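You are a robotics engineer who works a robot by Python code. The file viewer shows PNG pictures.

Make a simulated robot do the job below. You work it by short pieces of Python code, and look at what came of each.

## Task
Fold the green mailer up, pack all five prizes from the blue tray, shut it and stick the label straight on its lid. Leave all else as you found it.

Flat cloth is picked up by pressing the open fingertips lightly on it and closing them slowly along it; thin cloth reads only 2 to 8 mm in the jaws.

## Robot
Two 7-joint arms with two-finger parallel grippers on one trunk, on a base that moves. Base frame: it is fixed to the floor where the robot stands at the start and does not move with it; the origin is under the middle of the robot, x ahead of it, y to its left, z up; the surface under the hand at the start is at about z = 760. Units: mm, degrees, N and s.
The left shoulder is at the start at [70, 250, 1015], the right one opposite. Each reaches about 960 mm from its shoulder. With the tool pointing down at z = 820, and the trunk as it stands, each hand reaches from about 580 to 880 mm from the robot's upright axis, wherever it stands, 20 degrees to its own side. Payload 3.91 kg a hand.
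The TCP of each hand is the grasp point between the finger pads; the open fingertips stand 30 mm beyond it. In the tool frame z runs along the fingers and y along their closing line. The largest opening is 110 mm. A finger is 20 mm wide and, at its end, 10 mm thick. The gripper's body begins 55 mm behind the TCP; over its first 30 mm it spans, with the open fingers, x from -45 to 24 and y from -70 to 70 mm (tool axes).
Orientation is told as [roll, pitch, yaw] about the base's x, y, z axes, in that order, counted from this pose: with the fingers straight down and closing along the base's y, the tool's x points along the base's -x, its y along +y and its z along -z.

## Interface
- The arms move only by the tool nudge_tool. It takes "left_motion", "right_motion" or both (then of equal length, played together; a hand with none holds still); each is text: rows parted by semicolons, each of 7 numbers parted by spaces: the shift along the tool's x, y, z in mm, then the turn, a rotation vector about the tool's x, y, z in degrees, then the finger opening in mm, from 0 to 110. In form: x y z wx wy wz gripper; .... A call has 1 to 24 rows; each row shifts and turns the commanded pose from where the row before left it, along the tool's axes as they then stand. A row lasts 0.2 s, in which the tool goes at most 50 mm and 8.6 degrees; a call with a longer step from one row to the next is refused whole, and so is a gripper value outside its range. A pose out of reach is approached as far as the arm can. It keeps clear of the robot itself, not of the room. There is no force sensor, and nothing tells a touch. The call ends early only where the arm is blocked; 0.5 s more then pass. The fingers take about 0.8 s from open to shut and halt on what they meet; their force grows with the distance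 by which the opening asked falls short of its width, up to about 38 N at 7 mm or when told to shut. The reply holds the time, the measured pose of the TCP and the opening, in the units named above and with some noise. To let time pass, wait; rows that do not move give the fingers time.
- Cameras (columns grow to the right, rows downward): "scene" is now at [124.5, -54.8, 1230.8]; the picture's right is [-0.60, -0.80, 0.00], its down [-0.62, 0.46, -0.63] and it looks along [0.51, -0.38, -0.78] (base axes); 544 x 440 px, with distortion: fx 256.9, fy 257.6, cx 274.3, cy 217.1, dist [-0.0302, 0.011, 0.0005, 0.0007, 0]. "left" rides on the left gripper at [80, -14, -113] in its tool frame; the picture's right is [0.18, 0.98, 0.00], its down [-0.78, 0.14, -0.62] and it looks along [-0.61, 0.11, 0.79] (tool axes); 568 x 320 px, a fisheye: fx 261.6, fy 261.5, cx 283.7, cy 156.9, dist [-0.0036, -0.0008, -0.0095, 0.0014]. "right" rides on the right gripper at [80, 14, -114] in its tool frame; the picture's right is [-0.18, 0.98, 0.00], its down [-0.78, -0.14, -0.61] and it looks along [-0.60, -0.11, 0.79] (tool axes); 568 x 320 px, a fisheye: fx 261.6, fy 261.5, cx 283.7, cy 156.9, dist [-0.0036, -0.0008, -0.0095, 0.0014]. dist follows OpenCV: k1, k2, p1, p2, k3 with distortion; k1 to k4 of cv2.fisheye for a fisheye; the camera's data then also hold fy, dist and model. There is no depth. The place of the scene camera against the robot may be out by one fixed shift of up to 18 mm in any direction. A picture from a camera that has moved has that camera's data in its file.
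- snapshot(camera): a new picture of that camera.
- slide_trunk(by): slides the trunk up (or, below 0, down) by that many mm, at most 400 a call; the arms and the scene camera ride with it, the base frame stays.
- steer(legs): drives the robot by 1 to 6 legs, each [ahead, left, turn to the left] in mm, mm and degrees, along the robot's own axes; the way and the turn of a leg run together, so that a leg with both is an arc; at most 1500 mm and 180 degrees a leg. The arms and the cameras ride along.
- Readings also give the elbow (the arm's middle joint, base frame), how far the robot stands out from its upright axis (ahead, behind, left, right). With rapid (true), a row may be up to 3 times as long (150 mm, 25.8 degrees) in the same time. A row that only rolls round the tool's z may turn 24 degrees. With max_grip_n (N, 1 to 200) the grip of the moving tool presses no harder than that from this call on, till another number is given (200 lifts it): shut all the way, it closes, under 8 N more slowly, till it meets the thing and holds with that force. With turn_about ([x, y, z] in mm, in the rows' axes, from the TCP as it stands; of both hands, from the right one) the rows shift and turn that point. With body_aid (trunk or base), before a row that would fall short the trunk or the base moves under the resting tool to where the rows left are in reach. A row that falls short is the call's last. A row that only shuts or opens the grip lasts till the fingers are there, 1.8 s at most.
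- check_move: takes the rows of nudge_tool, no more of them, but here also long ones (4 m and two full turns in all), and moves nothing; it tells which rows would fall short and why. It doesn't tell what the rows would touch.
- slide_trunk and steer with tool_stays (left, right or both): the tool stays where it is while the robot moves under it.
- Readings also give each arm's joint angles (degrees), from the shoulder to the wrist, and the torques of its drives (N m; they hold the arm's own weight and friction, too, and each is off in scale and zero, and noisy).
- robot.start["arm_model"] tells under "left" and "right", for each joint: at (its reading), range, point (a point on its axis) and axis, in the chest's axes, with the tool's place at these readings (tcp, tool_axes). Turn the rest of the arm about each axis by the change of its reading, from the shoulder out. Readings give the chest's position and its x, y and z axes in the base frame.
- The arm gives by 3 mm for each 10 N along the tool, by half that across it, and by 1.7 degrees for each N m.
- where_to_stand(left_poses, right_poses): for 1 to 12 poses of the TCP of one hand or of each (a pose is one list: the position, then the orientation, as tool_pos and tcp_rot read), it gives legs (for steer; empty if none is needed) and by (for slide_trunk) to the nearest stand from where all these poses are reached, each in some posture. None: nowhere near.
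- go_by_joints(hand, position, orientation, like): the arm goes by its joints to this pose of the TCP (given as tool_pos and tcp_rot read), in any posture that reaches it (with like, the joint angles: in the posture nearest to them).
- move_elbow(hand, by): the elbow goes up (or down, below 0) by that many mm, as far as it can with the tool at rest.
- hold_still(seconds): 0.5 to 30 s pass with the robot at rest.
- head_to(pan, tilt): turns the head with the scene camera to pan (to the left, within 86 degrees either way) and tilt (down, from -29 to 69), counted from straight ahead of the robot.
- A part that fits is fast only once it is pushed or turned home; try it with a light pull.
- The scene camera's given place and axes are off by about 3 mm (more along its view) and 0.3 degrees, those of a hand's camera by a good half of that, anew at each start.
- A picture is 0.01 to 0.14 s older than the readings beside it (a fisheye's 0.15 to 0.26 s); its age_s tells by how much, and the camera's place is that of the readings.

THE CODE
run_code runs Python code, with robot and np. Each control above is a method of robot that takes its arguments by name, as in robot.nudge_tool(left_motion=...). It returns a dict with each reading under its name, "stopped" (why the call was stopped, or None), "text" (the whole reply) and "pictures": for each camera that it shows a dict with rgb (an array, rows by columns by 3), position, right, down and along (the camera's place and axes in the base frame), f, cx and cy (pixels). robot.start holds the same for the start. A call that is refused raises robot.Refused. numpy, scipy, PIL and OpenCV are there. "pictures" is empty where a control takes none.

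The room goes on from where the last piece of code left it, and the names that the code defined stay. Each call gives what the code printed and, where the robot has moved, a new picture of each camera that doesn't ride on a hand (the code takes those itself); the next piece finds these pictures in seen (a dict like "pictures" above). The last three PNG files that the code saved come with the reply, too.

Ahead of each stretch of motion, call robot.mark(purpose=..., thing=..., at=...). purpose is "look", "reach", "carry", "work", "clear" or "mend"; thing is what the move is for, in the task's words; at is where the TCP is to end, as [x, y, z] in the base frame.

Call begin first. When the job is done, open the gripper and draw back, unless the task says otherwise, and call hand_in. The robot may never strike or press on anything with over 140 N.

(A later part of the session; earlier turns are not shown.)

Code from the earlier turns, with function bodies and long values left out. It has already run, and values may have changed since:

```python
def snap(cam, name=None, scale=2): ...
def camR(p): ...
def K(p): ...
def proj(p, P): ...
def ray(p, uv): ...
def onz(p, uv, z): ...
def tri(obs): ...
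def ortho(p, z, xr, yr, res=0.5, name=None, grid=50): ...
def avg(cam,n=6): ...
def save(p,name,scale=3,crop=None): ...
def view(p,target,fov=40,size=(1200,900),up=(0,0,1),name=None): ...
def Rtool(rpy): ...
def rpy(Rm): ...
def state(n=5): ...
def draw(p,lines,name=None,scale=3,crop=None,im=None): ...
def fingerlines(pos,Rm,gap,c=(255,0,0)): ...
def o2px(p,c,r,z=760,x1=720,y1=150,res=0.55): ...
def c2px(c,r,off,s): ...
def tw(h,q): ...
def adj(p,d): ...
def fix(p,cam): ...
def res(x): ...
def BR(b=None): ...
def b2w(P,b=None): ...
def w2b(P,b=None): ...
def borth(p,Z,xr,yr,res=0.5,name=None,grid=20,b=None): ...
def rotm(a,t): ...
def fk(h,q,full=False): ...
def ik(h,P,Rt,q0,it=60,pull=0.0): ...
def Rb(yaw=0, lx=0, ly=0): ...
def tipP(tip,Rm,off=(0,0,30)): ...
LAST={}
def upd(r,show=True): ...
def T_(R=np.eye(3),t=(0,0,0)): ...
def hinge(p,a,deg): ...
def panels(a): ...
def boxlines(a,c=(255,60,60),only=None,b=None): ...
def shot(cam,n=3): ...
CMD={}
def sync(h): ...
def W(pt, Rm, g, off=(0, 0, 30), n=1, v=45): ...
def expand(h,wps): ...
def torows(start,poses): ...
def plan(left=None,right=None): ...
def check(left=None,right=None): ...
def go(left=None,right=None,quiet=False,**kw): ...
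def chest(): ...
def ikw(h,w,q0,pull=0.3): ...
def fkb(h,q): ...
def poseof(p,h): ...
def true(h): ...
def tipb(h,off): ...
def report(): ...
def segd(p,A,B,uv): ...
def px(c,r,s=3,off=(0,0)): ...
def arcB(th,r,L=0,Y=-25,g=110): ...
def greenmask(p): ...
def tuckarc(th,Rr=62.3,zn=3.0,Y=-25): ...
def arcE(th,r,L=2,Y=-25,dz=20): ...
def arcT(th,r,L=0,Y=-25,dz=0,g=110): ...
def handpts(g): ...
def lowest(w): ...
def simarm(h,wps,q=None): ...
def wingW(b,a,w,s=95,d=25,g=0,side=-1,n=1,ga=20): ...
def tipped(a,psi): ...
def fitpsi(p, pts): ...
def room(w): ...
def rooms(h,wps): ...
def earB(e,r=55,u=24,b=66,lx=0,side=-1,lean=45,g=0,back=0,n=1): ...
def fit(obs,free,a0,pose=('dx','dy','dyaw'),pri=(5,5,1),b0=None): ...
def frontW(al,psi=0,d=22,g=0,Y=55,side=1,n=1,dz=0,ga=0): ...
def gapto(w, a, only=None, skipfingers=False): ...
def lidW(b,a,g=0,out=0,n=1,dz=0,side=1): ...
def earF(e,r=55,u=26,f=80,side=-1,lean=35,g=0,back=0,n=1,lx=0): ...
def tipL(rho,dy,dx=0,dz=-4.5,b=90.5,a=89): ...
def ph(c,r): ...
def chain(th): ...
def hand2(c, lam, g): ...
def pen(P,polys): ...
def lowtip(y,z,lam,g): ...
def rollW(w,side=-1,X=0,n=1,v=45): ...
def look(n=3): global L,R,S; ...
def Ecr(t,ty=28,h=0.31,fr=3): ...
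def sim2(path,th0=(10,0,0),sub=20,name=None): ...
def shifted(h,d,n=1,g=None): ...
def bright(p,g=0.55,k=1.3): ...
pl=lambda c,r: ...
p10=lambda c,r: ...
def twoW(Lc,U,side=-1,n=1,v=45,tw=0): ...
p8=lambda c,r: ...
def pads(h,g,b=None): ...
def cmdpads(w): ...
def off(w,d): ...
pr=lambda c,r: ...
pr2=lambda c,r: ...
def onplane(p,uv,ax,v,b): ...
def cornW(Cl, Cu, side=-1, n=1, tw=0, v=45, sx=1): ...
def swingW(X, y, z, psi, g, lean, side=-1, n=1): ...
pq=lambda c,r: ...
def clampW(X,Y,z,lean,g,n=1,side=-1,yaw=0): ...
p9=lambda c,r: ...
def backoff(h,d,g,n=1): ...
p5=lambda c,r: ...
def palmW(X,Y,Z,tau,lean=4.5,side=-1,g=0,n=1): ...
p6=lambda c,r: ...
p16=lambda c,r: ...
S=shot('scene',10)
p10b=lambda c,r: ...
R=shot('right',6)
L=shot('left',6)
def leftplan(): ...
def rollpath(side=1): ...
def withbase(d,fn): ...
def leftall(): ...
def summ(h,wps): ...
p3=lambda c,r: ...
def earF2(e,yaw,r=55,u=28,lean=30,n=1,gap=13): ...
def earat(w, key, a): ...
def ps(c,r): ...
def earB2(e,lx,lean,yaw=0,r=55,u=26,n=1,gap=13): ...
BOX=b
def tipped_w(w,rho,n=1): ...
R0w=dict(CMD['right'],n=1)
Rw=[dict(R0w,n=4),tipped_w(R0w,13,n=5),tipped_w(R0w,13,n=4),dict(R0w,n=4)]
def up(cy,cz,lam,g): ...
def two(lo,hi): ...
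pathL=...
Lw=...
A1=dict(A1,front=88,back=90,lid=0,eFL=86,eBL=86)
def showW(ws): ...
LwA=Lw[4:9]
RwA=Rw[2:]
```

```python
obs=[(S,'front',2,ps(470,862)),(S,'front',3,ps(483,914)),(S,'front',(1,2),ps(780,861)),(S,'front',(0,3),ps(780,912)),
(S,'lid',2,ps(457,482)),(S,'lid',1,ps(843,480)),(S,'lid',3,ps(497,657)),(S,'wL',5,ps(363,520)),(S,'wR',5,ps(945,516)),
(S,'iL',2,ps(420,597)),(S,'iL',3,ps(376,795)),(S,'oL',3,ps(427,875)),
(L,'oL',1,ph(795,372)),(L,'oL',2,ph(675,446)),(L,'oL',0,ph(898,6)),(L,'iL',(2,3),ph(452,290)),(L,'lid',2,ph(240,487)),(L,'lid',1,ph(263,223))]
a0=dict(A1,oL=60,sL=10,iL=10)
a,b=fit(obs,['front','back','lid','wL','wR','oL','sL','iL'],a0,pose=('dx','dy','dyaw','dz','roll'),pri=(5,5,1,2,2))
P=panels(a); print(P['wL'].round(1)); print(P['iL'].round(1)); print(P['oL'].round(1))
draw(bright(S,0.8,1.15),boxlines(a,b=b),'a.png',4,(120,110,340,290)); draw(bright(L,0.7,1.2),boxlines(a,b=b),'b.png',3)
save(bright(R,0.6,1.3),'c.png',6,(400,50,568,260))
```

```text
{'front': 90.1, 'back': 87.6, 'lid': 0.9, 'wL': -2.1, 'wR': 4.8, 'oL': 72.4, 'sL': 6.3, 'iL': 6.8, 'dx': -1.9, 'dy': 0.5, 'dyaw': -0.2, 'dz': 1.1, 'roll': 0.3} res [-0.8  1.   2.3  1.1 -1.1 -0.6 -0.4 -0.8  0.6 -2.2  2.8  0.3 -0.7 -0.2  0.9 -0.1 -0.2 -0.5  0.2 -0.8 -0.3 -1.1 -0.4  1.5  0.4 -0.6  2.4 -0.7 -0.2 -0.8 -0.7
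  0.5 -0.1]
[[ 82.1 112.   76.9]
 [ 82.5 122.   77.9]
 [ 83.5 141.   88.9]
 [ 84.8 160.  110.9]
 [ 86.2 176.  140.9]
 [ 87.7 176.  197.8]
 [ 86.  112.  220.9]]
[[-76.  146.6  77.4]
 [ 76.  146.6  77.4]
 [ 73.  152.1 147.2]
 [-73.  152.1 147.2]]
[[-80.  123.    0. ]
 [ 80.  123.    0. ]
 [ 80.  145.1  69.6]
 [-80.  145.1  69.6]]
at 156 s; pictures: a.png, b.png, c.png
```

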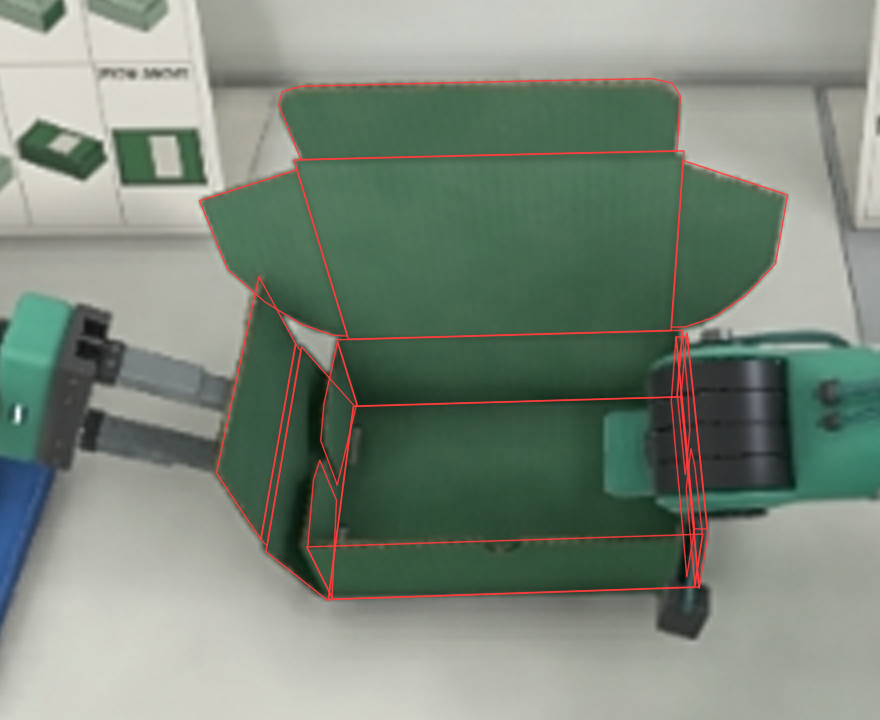

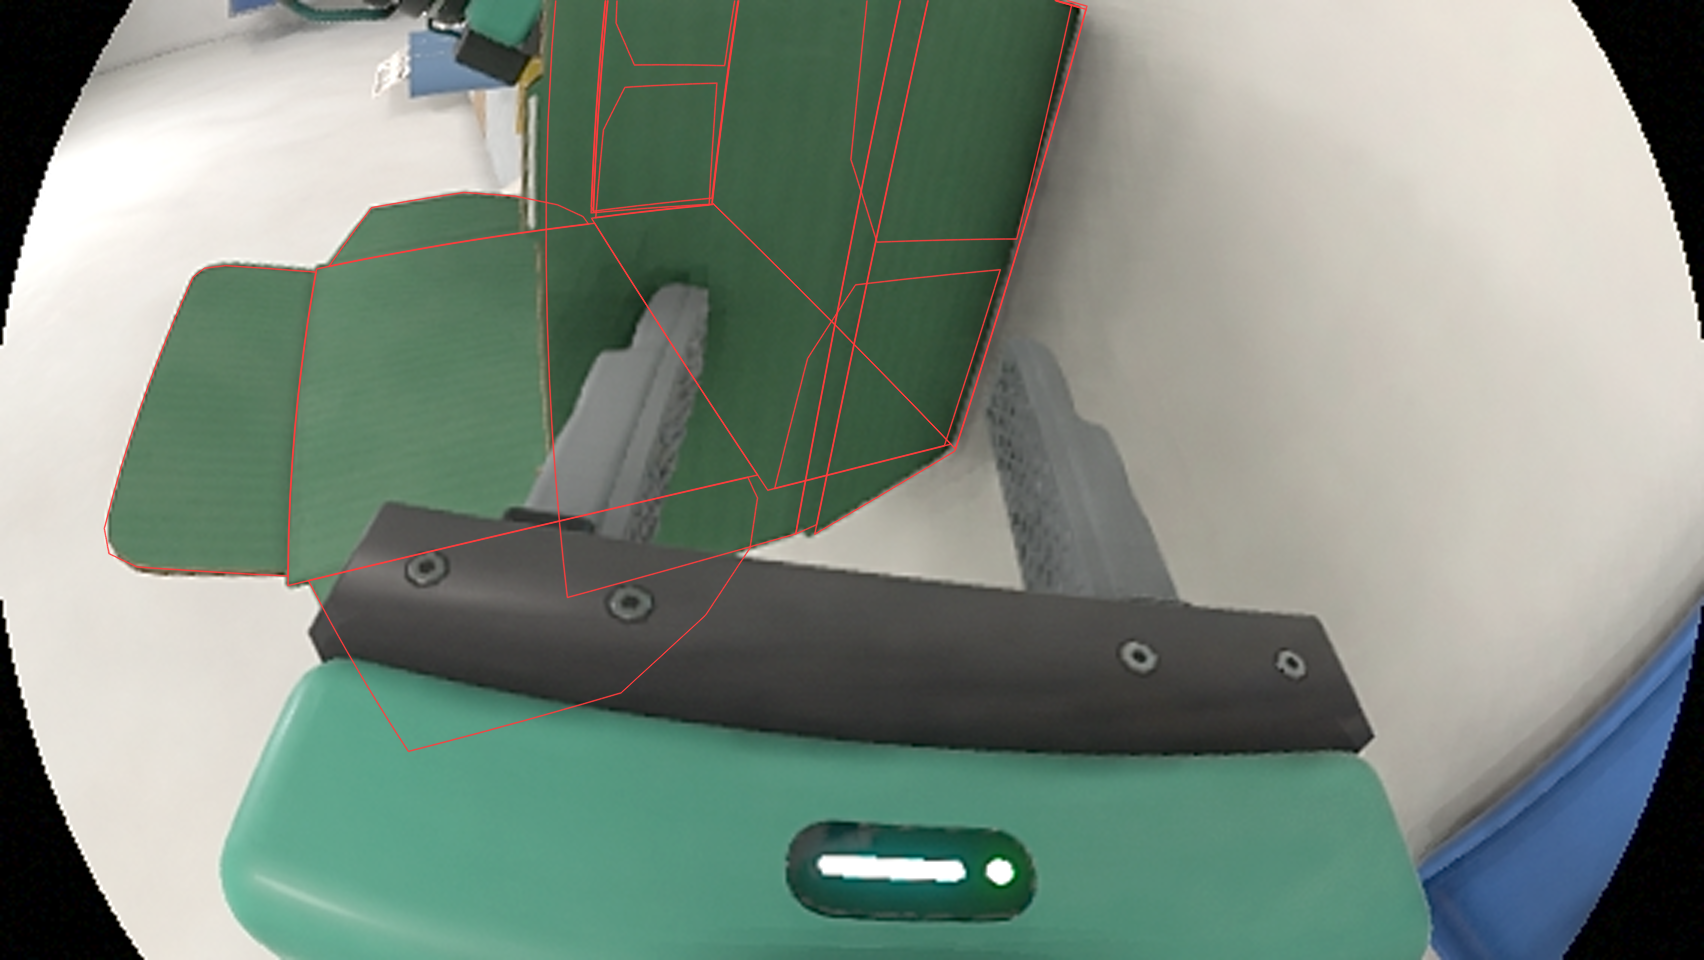

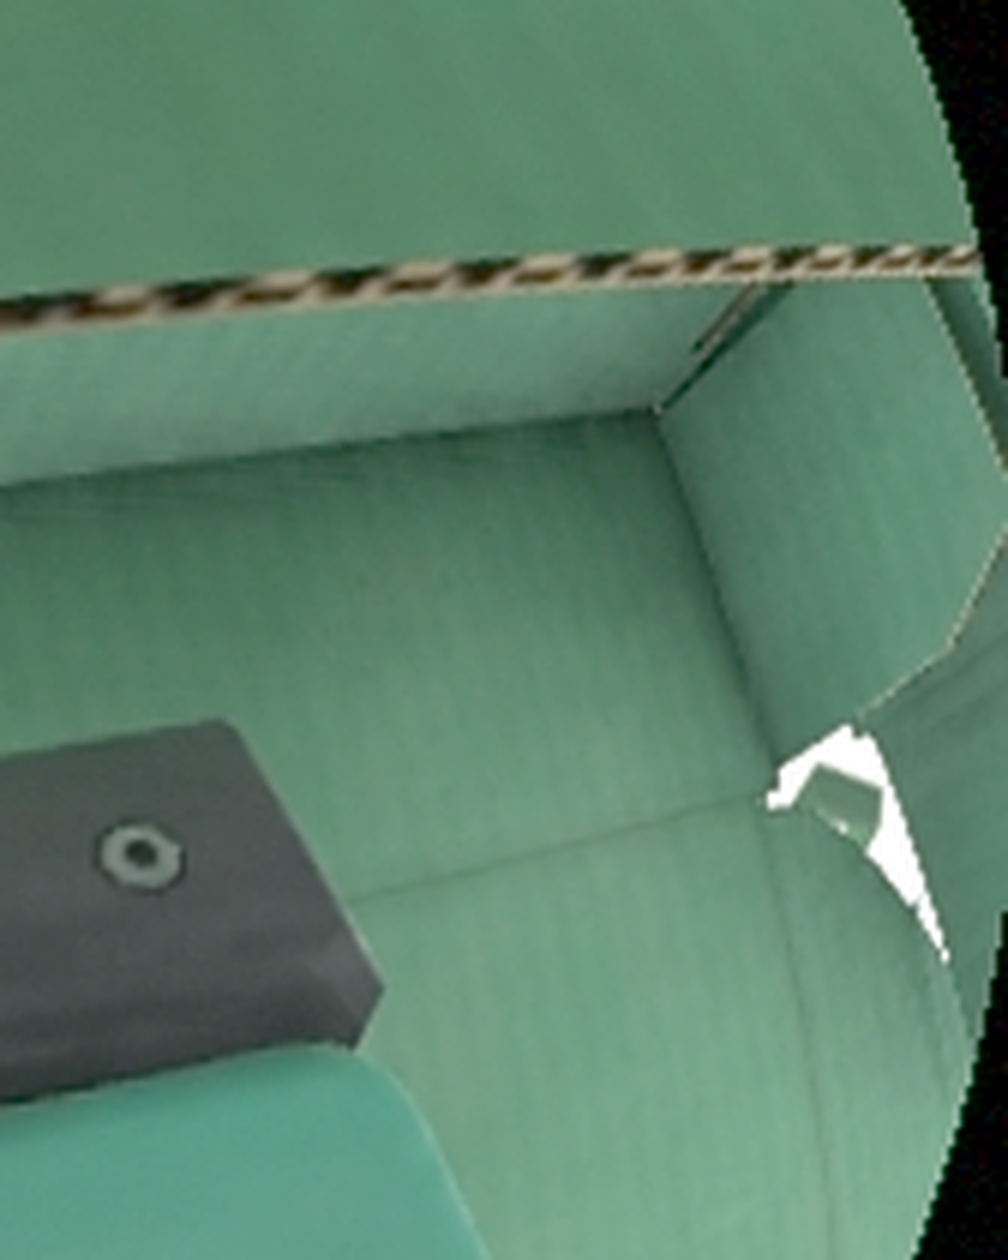

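```python
BOX={'o':np.array([b['o'][0],b['o'][1],BOX['o'][2]]),'yaw':b['yaw']}
A1.update(front=90,back=87.6,lid=1,wL=-2,wR=5)
eL=np.array([4,1.2,-0.5])
LwB=[off(rollW(w,1,n=2),eL) for w in pathL[3:]]
summ('left',LwB); check(left=LwB)
for w in LwB: print(cmdpads(w), gapto(w,A1,['lid','wL','front','back']))
robot.mark(purpose='work',thing='left side wall of the green mailer',at=list(map(float,LwB[-1]['P'])))
r=go(left=LwB)
look(3); save(S,'s.png',4,(80,30,400,310)); print(pads('left',LAST['left_finger_gap']))
```

```text
elbow Y 461.0 502.0 err 0.0 q min [  64.   55. -110.  104.  106.  -42.   -2.] max [ 85.  66. -90. 110. 145. -38.  44.] step [ 7.  3.  7.  2. 11.  2. 13.]
6 rows: every row is in reach
[array([ 14. , 112.9, 115.7]), array([ -6. , 112.9, 115.7]), array([ 14. , 146.7,  52.1]), array([ -6. , 146.7,  52.1])] {}
[array([ 14. ,  86.7, 103.5]), array([ -6. ,  86.7, 103.5]), array([ 14. , 128.2,  49.5]), array([ -6. , 128.2,  49.5])] {'wL': 37}
[array([14. , 77.2, 82. ]), array([-6. , 77.2, 82. ]), array([ 14. , 127.2,  45.5]), array([ -6. , 127.2,  45.5])] {'wL': 36}
t 158.0 rows 6
 left: tip [  0.7 100.   64.2] err [-3.6 -2.   0.3] [-0.5 -0.6 -0.1] rd [-2.9  0.1  0.2] gap 62.0 q [  92.   54. -119.  111.  109.  -34.   41.] tau [16.7 -2.3  8.4  3.3  0.2  0.1  0.1] elb [-179.  514.  405.]
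 right: tip [   5.  -118.5   18.3] err [-1.4  0.7  5.3] [ 0.2 -0.2 -0. ] rd [-2.9  1.6  3.8] gap 9.2 q [ 67.  29. -98. 116.  35. -82.  92.] tau [15.8 -0.5  5.7  3.4  0.4  0.5  0. ] elb [-136. -485.  266.]
[array([10.4, 75. , 82.7]), array([-9.6, 75.1, 82.5]), array([ 10.9, 124.8,  45.7]), array([ -9.1, 124.8,  45.5])]
at 158 s; pictures: scene, l.png, r.png, s.png
```

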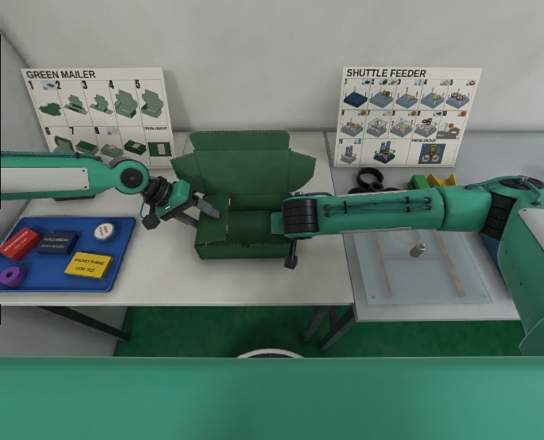

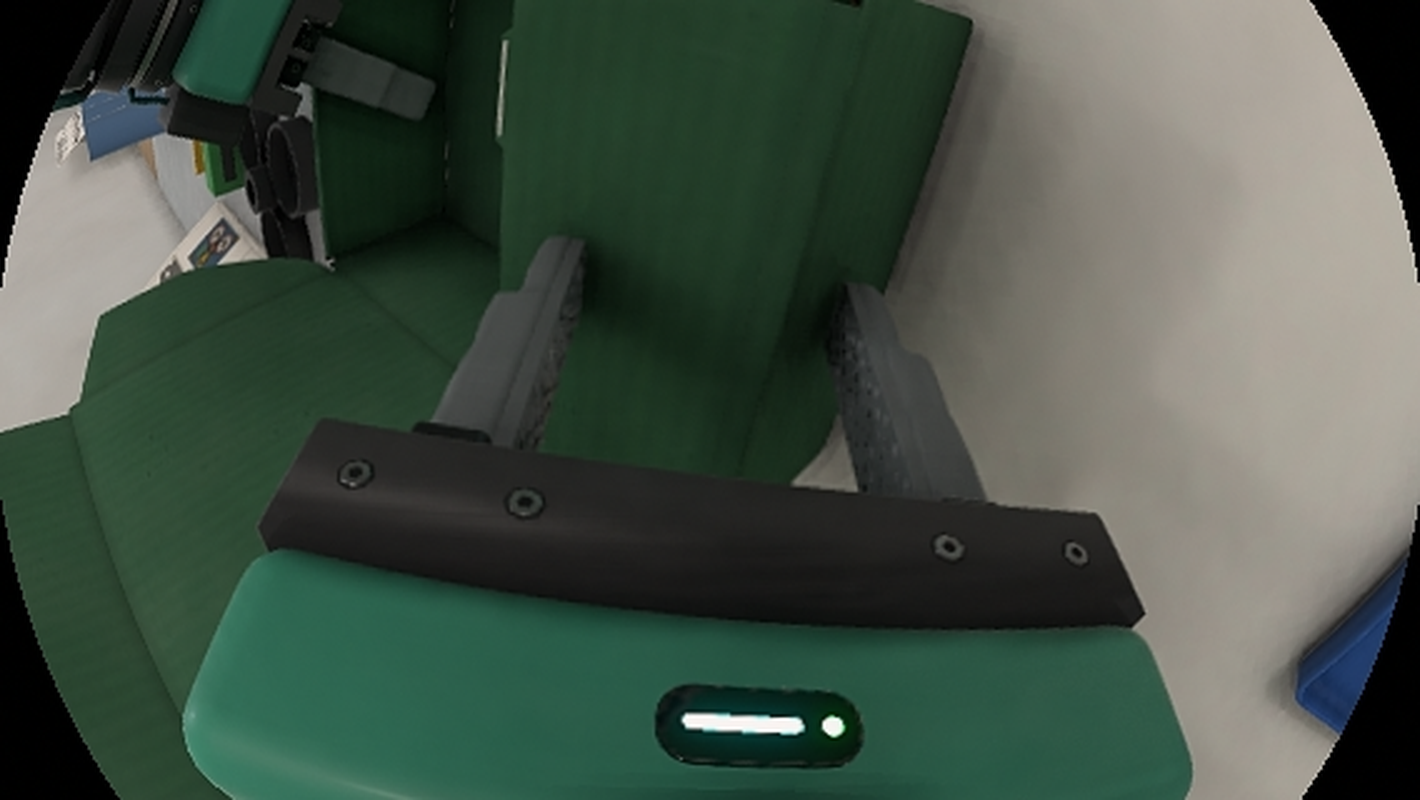

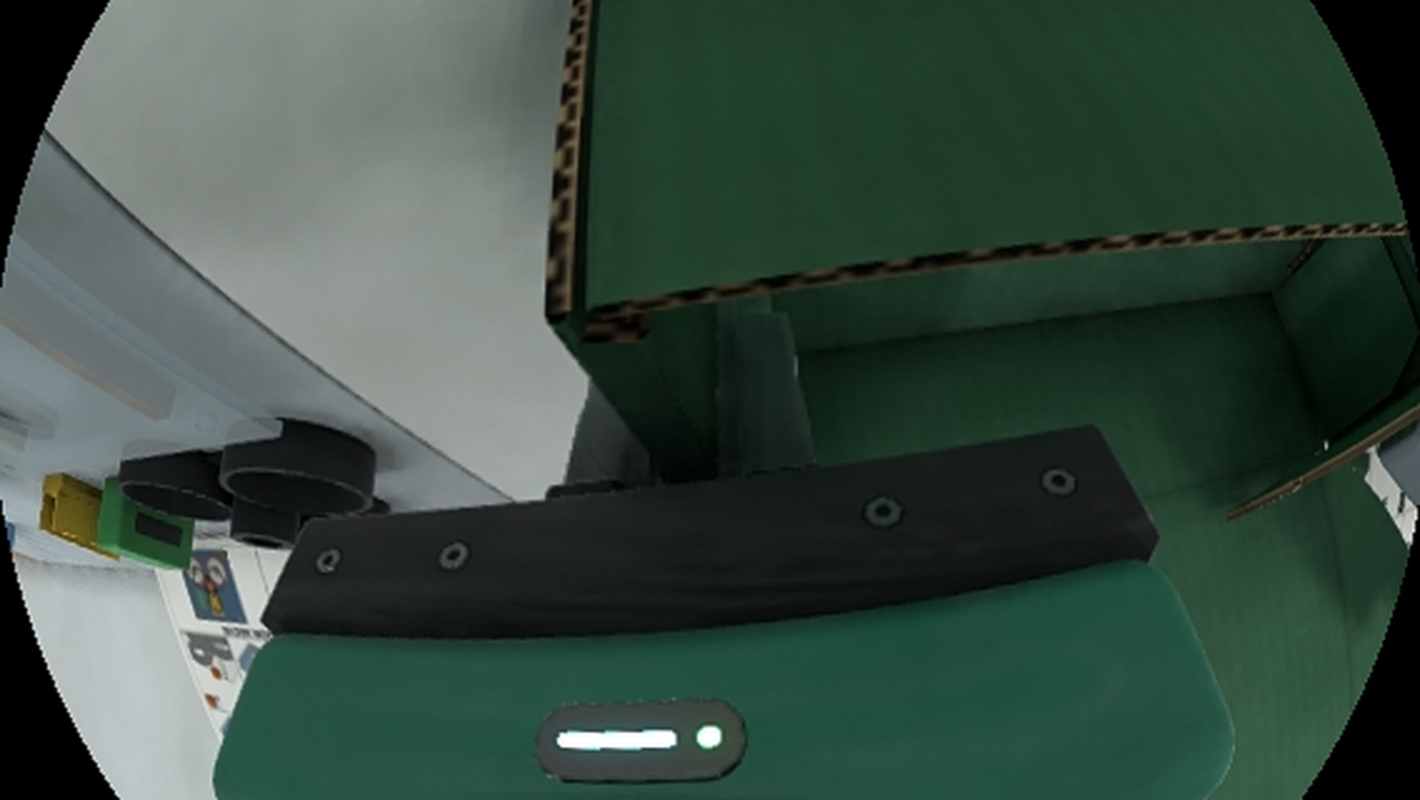

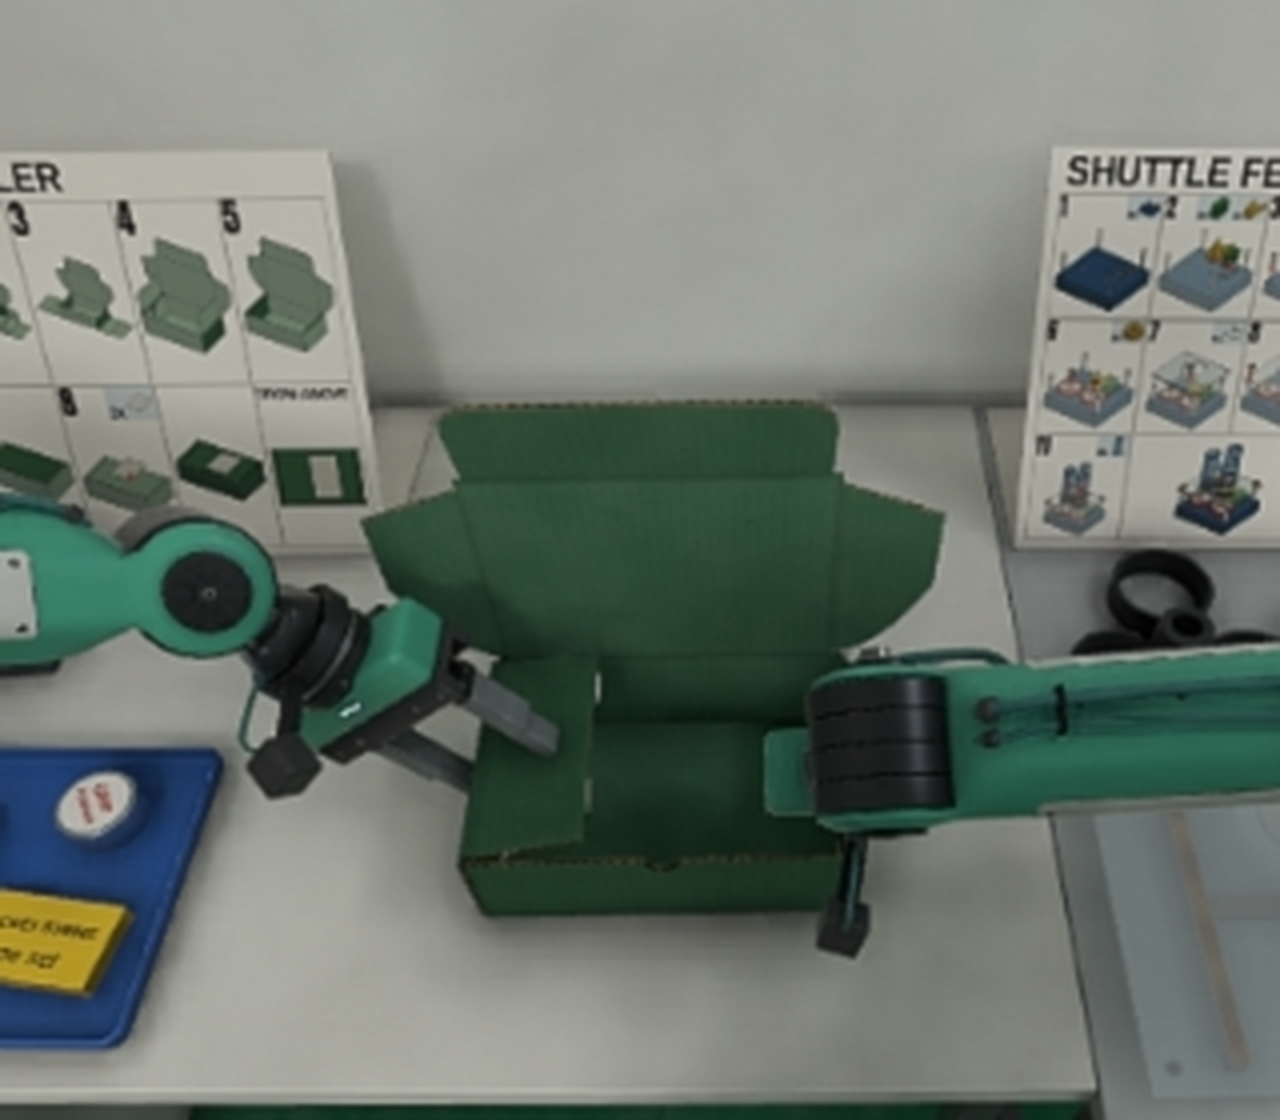

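```python
obs=[(S,'front',2,ps(466,862)),(S,'front',3,ps(483,914)),(S,'front',(1,2),ps(780,861)),(S,'front',(0,3),ps(780,912)),
(S,'lid',2,ps(455,481)),(S,'lid',1,ps(841,478)),(S,'lid',3,ps(495,655)),(S,'wL',5,ps(362,520)),(S,'wR',5,ps(944,515)),
(S,'iL',2,ps(594,657)),(S,'iL',3,ps(582,840)),(S,'oL',3,ps(459,861)),
(L,'oL',0,ph(972,20)),(L,'iL',(2,3),ph(502,220)),(L,'lid',1,ph(73,412)),(R,'iL',2,ph(1228,519))]
a0=dict(A1,oL=90,sL=42,iL=42)
a,b=fit(obs,['front','back','lid','wL','wR','oL','sL','iL'],a0,pose=('dx','dy','dyaw','dz','roll'),pri=(5,5,1,2,2))
a['eBL']=90;a['eFL']=90
draw(bright(S,0.8,1.15),boxlines(a,b=b),'a.png',4,(120,110,340,290)); draw(bright(R,0.6,1.3),boxlines(a,b=b,only=['eBL','oL','sL','iL','back','base']),'b.png',6,(400,50,568,260))
save(bright(R,0.55,1.4),'c.png',6,(400,50,568,260))
```

```text
{'front': 89.3, 'back': 87.1, 'lid': 1.9, 'wL': -0.8, 'wR': 1.7, 'oL': 90.9, 'sL': 36.0, 'iL': 44.9, 'dx': 2.1, 'dy': 3.5, 'dyaw': 0.2, 'dz': -0.8, 'roll': 1.1} res [-0.9  0.8  1.   0.6 -0.9 -0.9 -0.2 -0.8  0.5 -1.   2.3  0.3 -1.2 -0.4  0.1 -0.  -0.1 -1.7 -0.7 -0.5 -0.   0.9  0.5 -0.   0.6 -0.  -0.7 -0.  -1.2]
at 158 s; pictures: a.png, b.png, c.png
```

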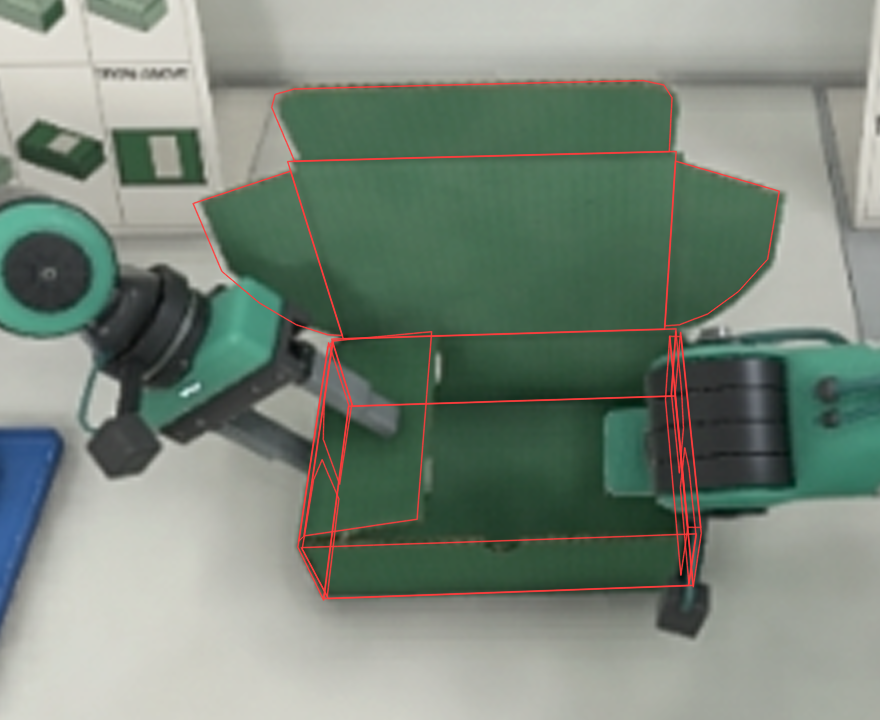

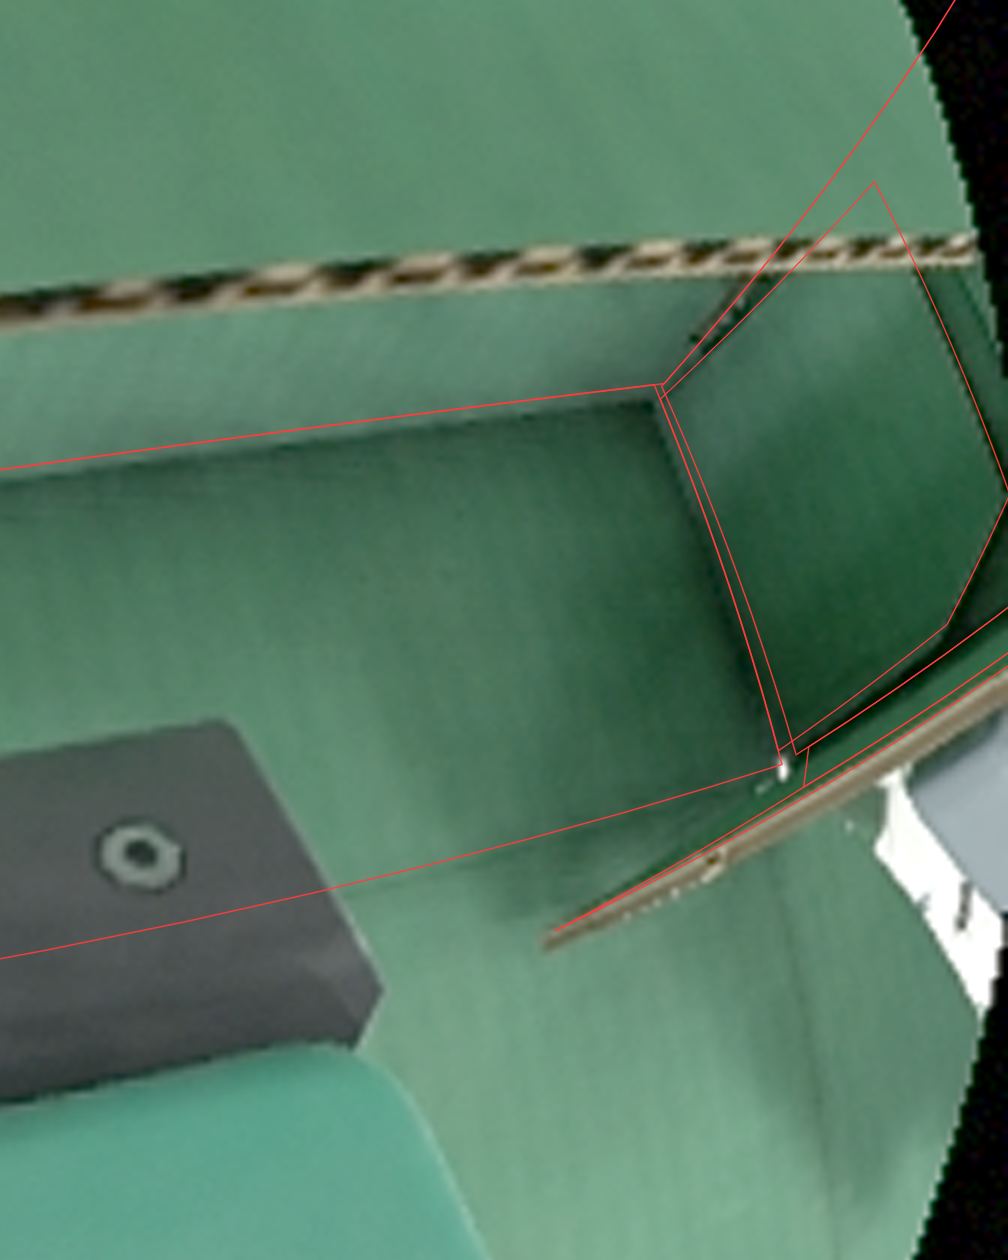

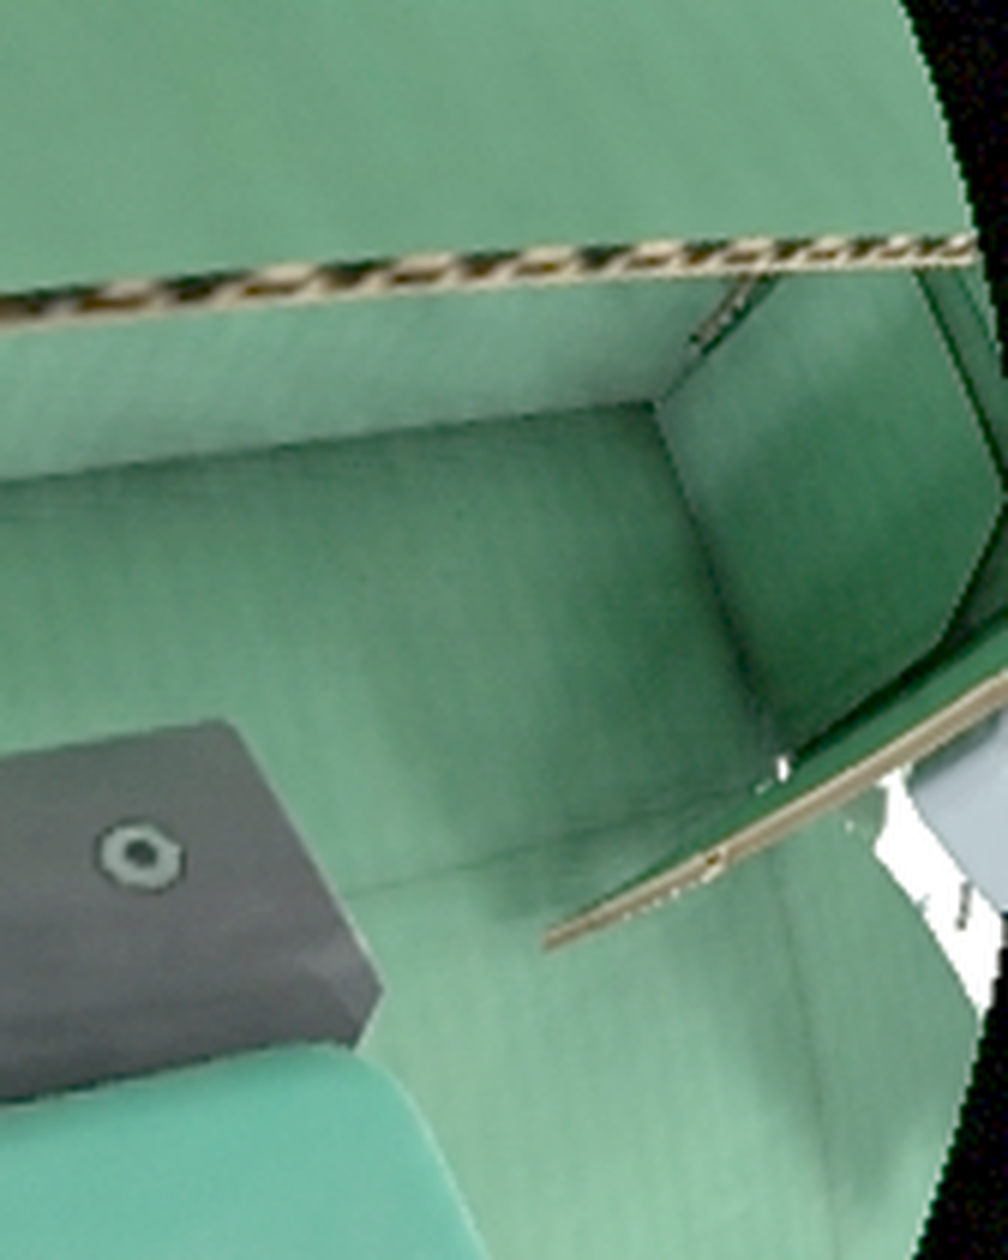

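```python
eL=np.array([4,1.8,-0.3])
LwC=[off(cornW((-8,-2.5,42),(-8,44.5,59.3),1,n=2,tw=-8,sx=-1),eL),off(cornW((-2,-2.5,35),(-2,31.5,41),1,n=2,tw=-20,sx=-1),eL),off(cornW((6,-4,29),(6,17,30),1,n=2,tw=-31,sx=-1),eL)]
summ('left',LwC); check(left=LwC)
for w in LwC: print(cmdpads(w), gapto(w,A1,['lid','wL','front','back']))
showW(LwC)
# camera body vs the right hand
for w in LwC:
    Pl=w['P']+handpts(w['g'])@w['R'].T; Pr=CMD['right']['P']+handpts(9)@CMD['right']['R'].T
    print(np.linalg.norm(Pl[:,None]-Pr[None],axis=2).min())
```

```text
elbow Y 406.0 448.0 err 0.0 q min [  86.   43. -120.  113.   35.  -67.   53.] max [  94.   52. -118.  124.   99.  -36.  102.] step [ 2.  2.  1.  3. 14.  6. 12.]
7 rows: every row is in reach
[array([15.8, 81.3, 61.6]), array([-4. , 80.3, 59. ]), array([ 15.8, 128.3,  44.3]), array([ -4. , 127.3,  41.7])] {}
[array([20.8, 94.5, 47.4]), array([ 2. , 93.3, 40.7]), array([ 20.8, 128.5,  41.4]), array([  2. , 127.3,  34.7])] {}
[array([ 27.1, 108.3,  40. ]), array([ 10. , 107.8,  29.7]), array([ 27.1, 129.3,  39. ]), array([ 10. , 128.8,  28.7])] {'front': 40}
 tip [  5.9 104.3  51.7] z [ 0.14 -0.34 -0.93] x [-0.99 -0.05 -0.13] g 50.1 n 2
 tip [ 11.4 110.9  41.1] z [ 0.34 -0.16 -0.93] x [-0.94 -0.06 -0.34] g 34.5 n 2
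 tip [ 18.6 118.5  34.3] z [ 0.52 -0.04 -0.86] x [-0.86 -0.02 -0.51] g 21.0 n 2
131.05469065459468
119.06271336335512
116.2111998147599
at 158 s; pictures: scene
```

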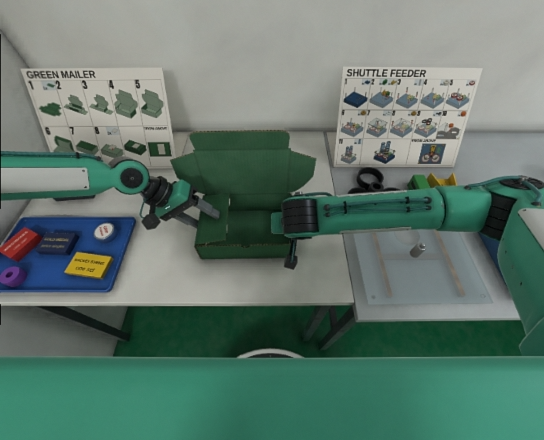

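```python
robot.mark(purpose='work',thing='left side wall of the green mailer',at=list(map(float,LwC[-1]['P'])))
r=go(left=LwC)
look(3); save(S,'s.png',4,(80,30,400,310)); print(pads('left',LAST['left_finger_gap']))
save(bright(L,0.65,1.25),'l.png',2.5); save(bright(R,0.55,1.4),'r.png',6,(400,50,568,260))
```

```text
t 160.0 rows 7
 left: tip [ 17.  116.1  34.7] err [-1.9 -2.   0.1] [-0.9 -0.8 -0.2] rd [-2.9 -1.   0.6] gap 22.4 q [  91.   42. -126.  125.   33.  -64.  108.] tau [17.4  1.4  6.2  1.7  0.  -0.7 -0.1] elb [-121.  449.  402.]
 right: tip [   6.3 -117.6   17.1] err [-0.1  1.6  4.1] [ 0.2 -0.2 -0.3] rd [-2.8  1.9  3.8] gap 9.2 q [ 67.  29. -97. 116.  35. -83.  92.] tau [15.4  0.8  4.6  3.4  0.4  0.2 -0.1] elb [-135. -481.  264.]
[array([ 25.5, 105.2,  40.7]), array([  8.5, 104.6,  30.1]), array([ 25.6, 127.6,  39.2]), array([  8.6, 127. ,  28.7])]
at 160 s; pictures: scene, s.png, l.png, r.png
```

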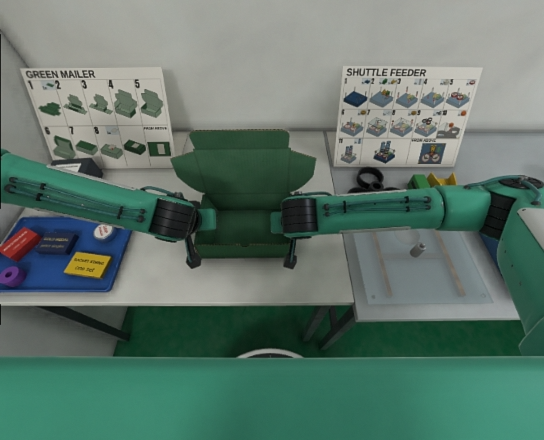

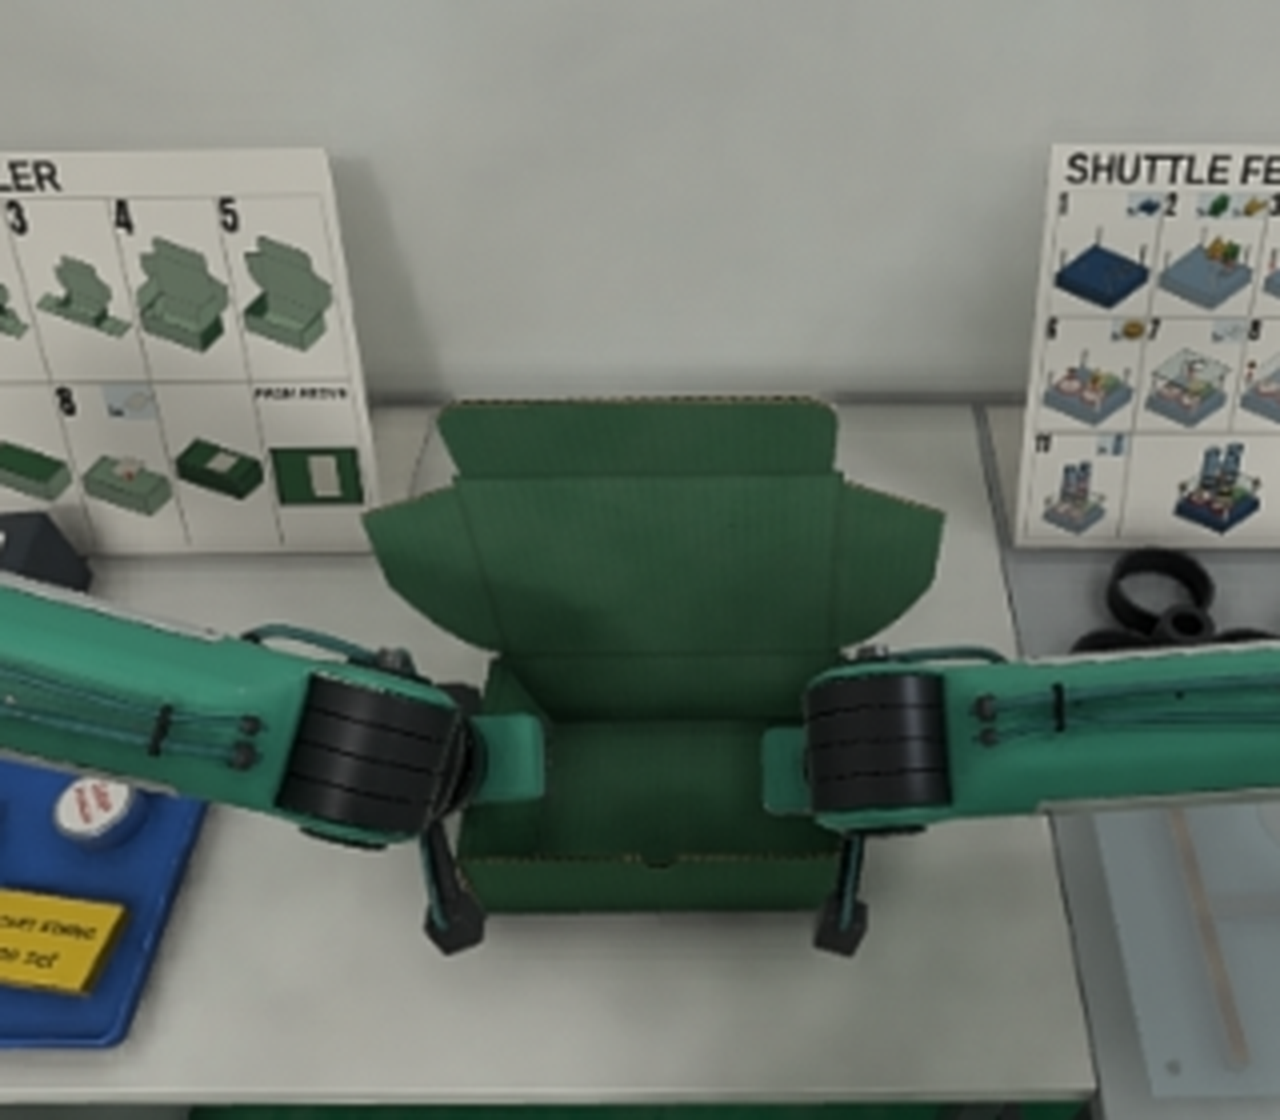

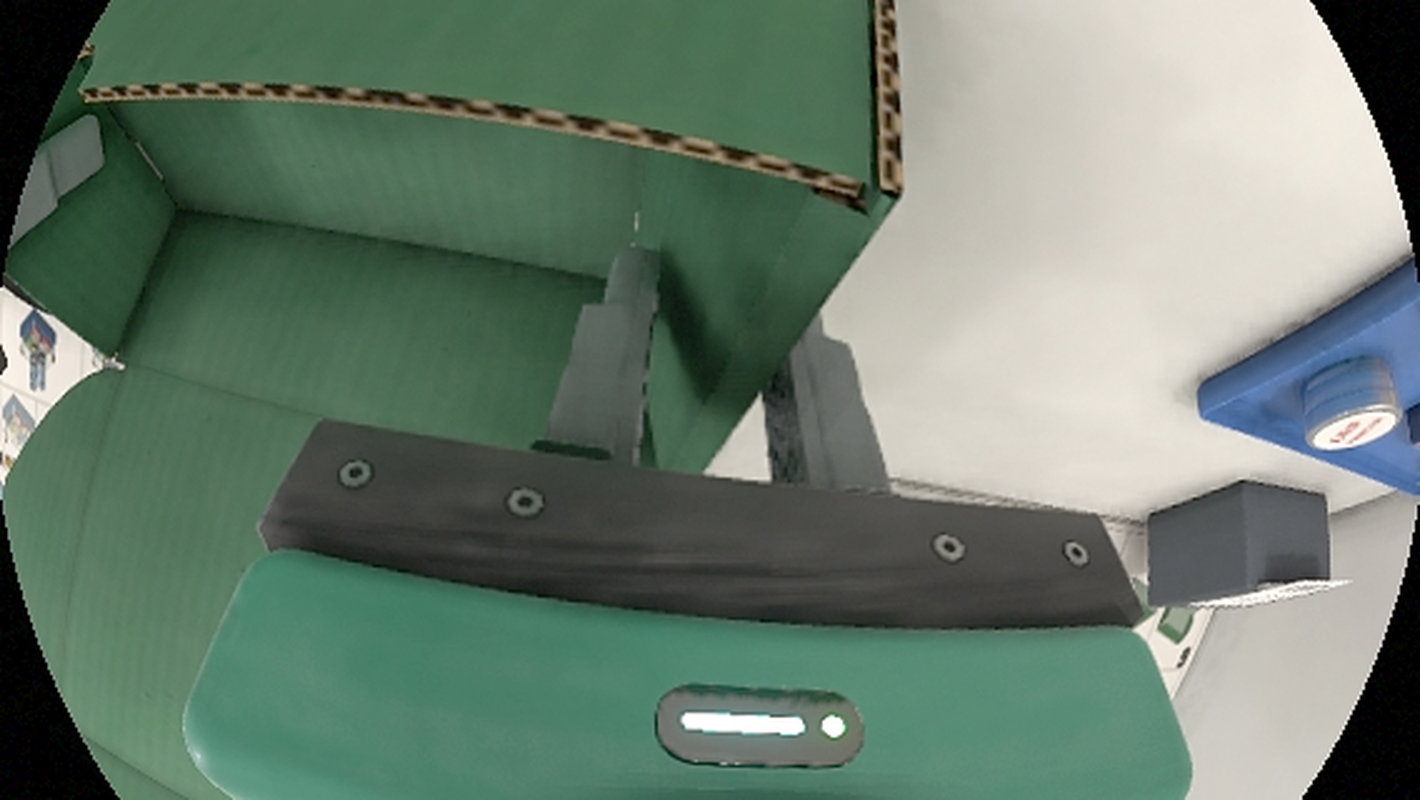

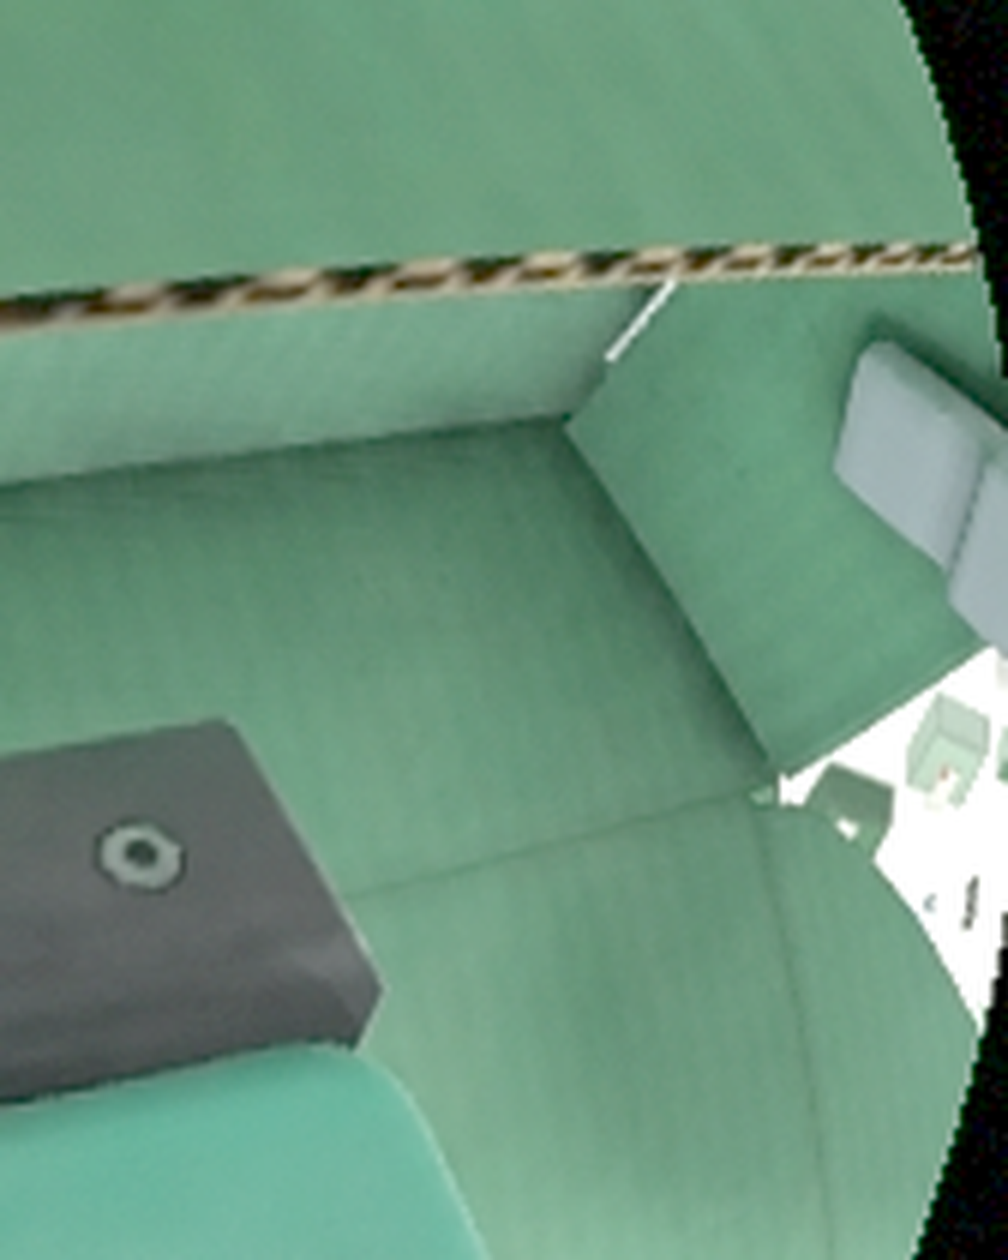

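```python
L=shot('left',6)
save(bright(L,0.65,1.25),'a.png',10,(20,20,110,110)); save(bright(L,0.65,1.25),'b.png',7,(230,0,400,130))
g=LAST['left_finger_gap']
for nm,uv,ax,v in[('outer top front',ph(897,192),0,-80),('outer top inner face',ph(882,192),0,-80),('front wall end top',ph(866,190),0,-80),('strip inner edge front',ph(815,188),0,-76),('tab far',ph(637,215),2,1),('tab far2',ph(636,243),2,1)]:
    print(nm,onplane(L,uv,ax,v,BOX).round(1))
```

```text
outer top front [-80.  125.6  76.1]
outer top inner face [-80.  124.1  76.6]
front wall end top [-80.  122.6  76.9]
strip inner edge front [-76.  118.7  74.8]
tab far [40.2 91.8  1. ]
tab far2 [55.9 92.4  1. ]
at 160 s; pictures: a.png, b.png
```

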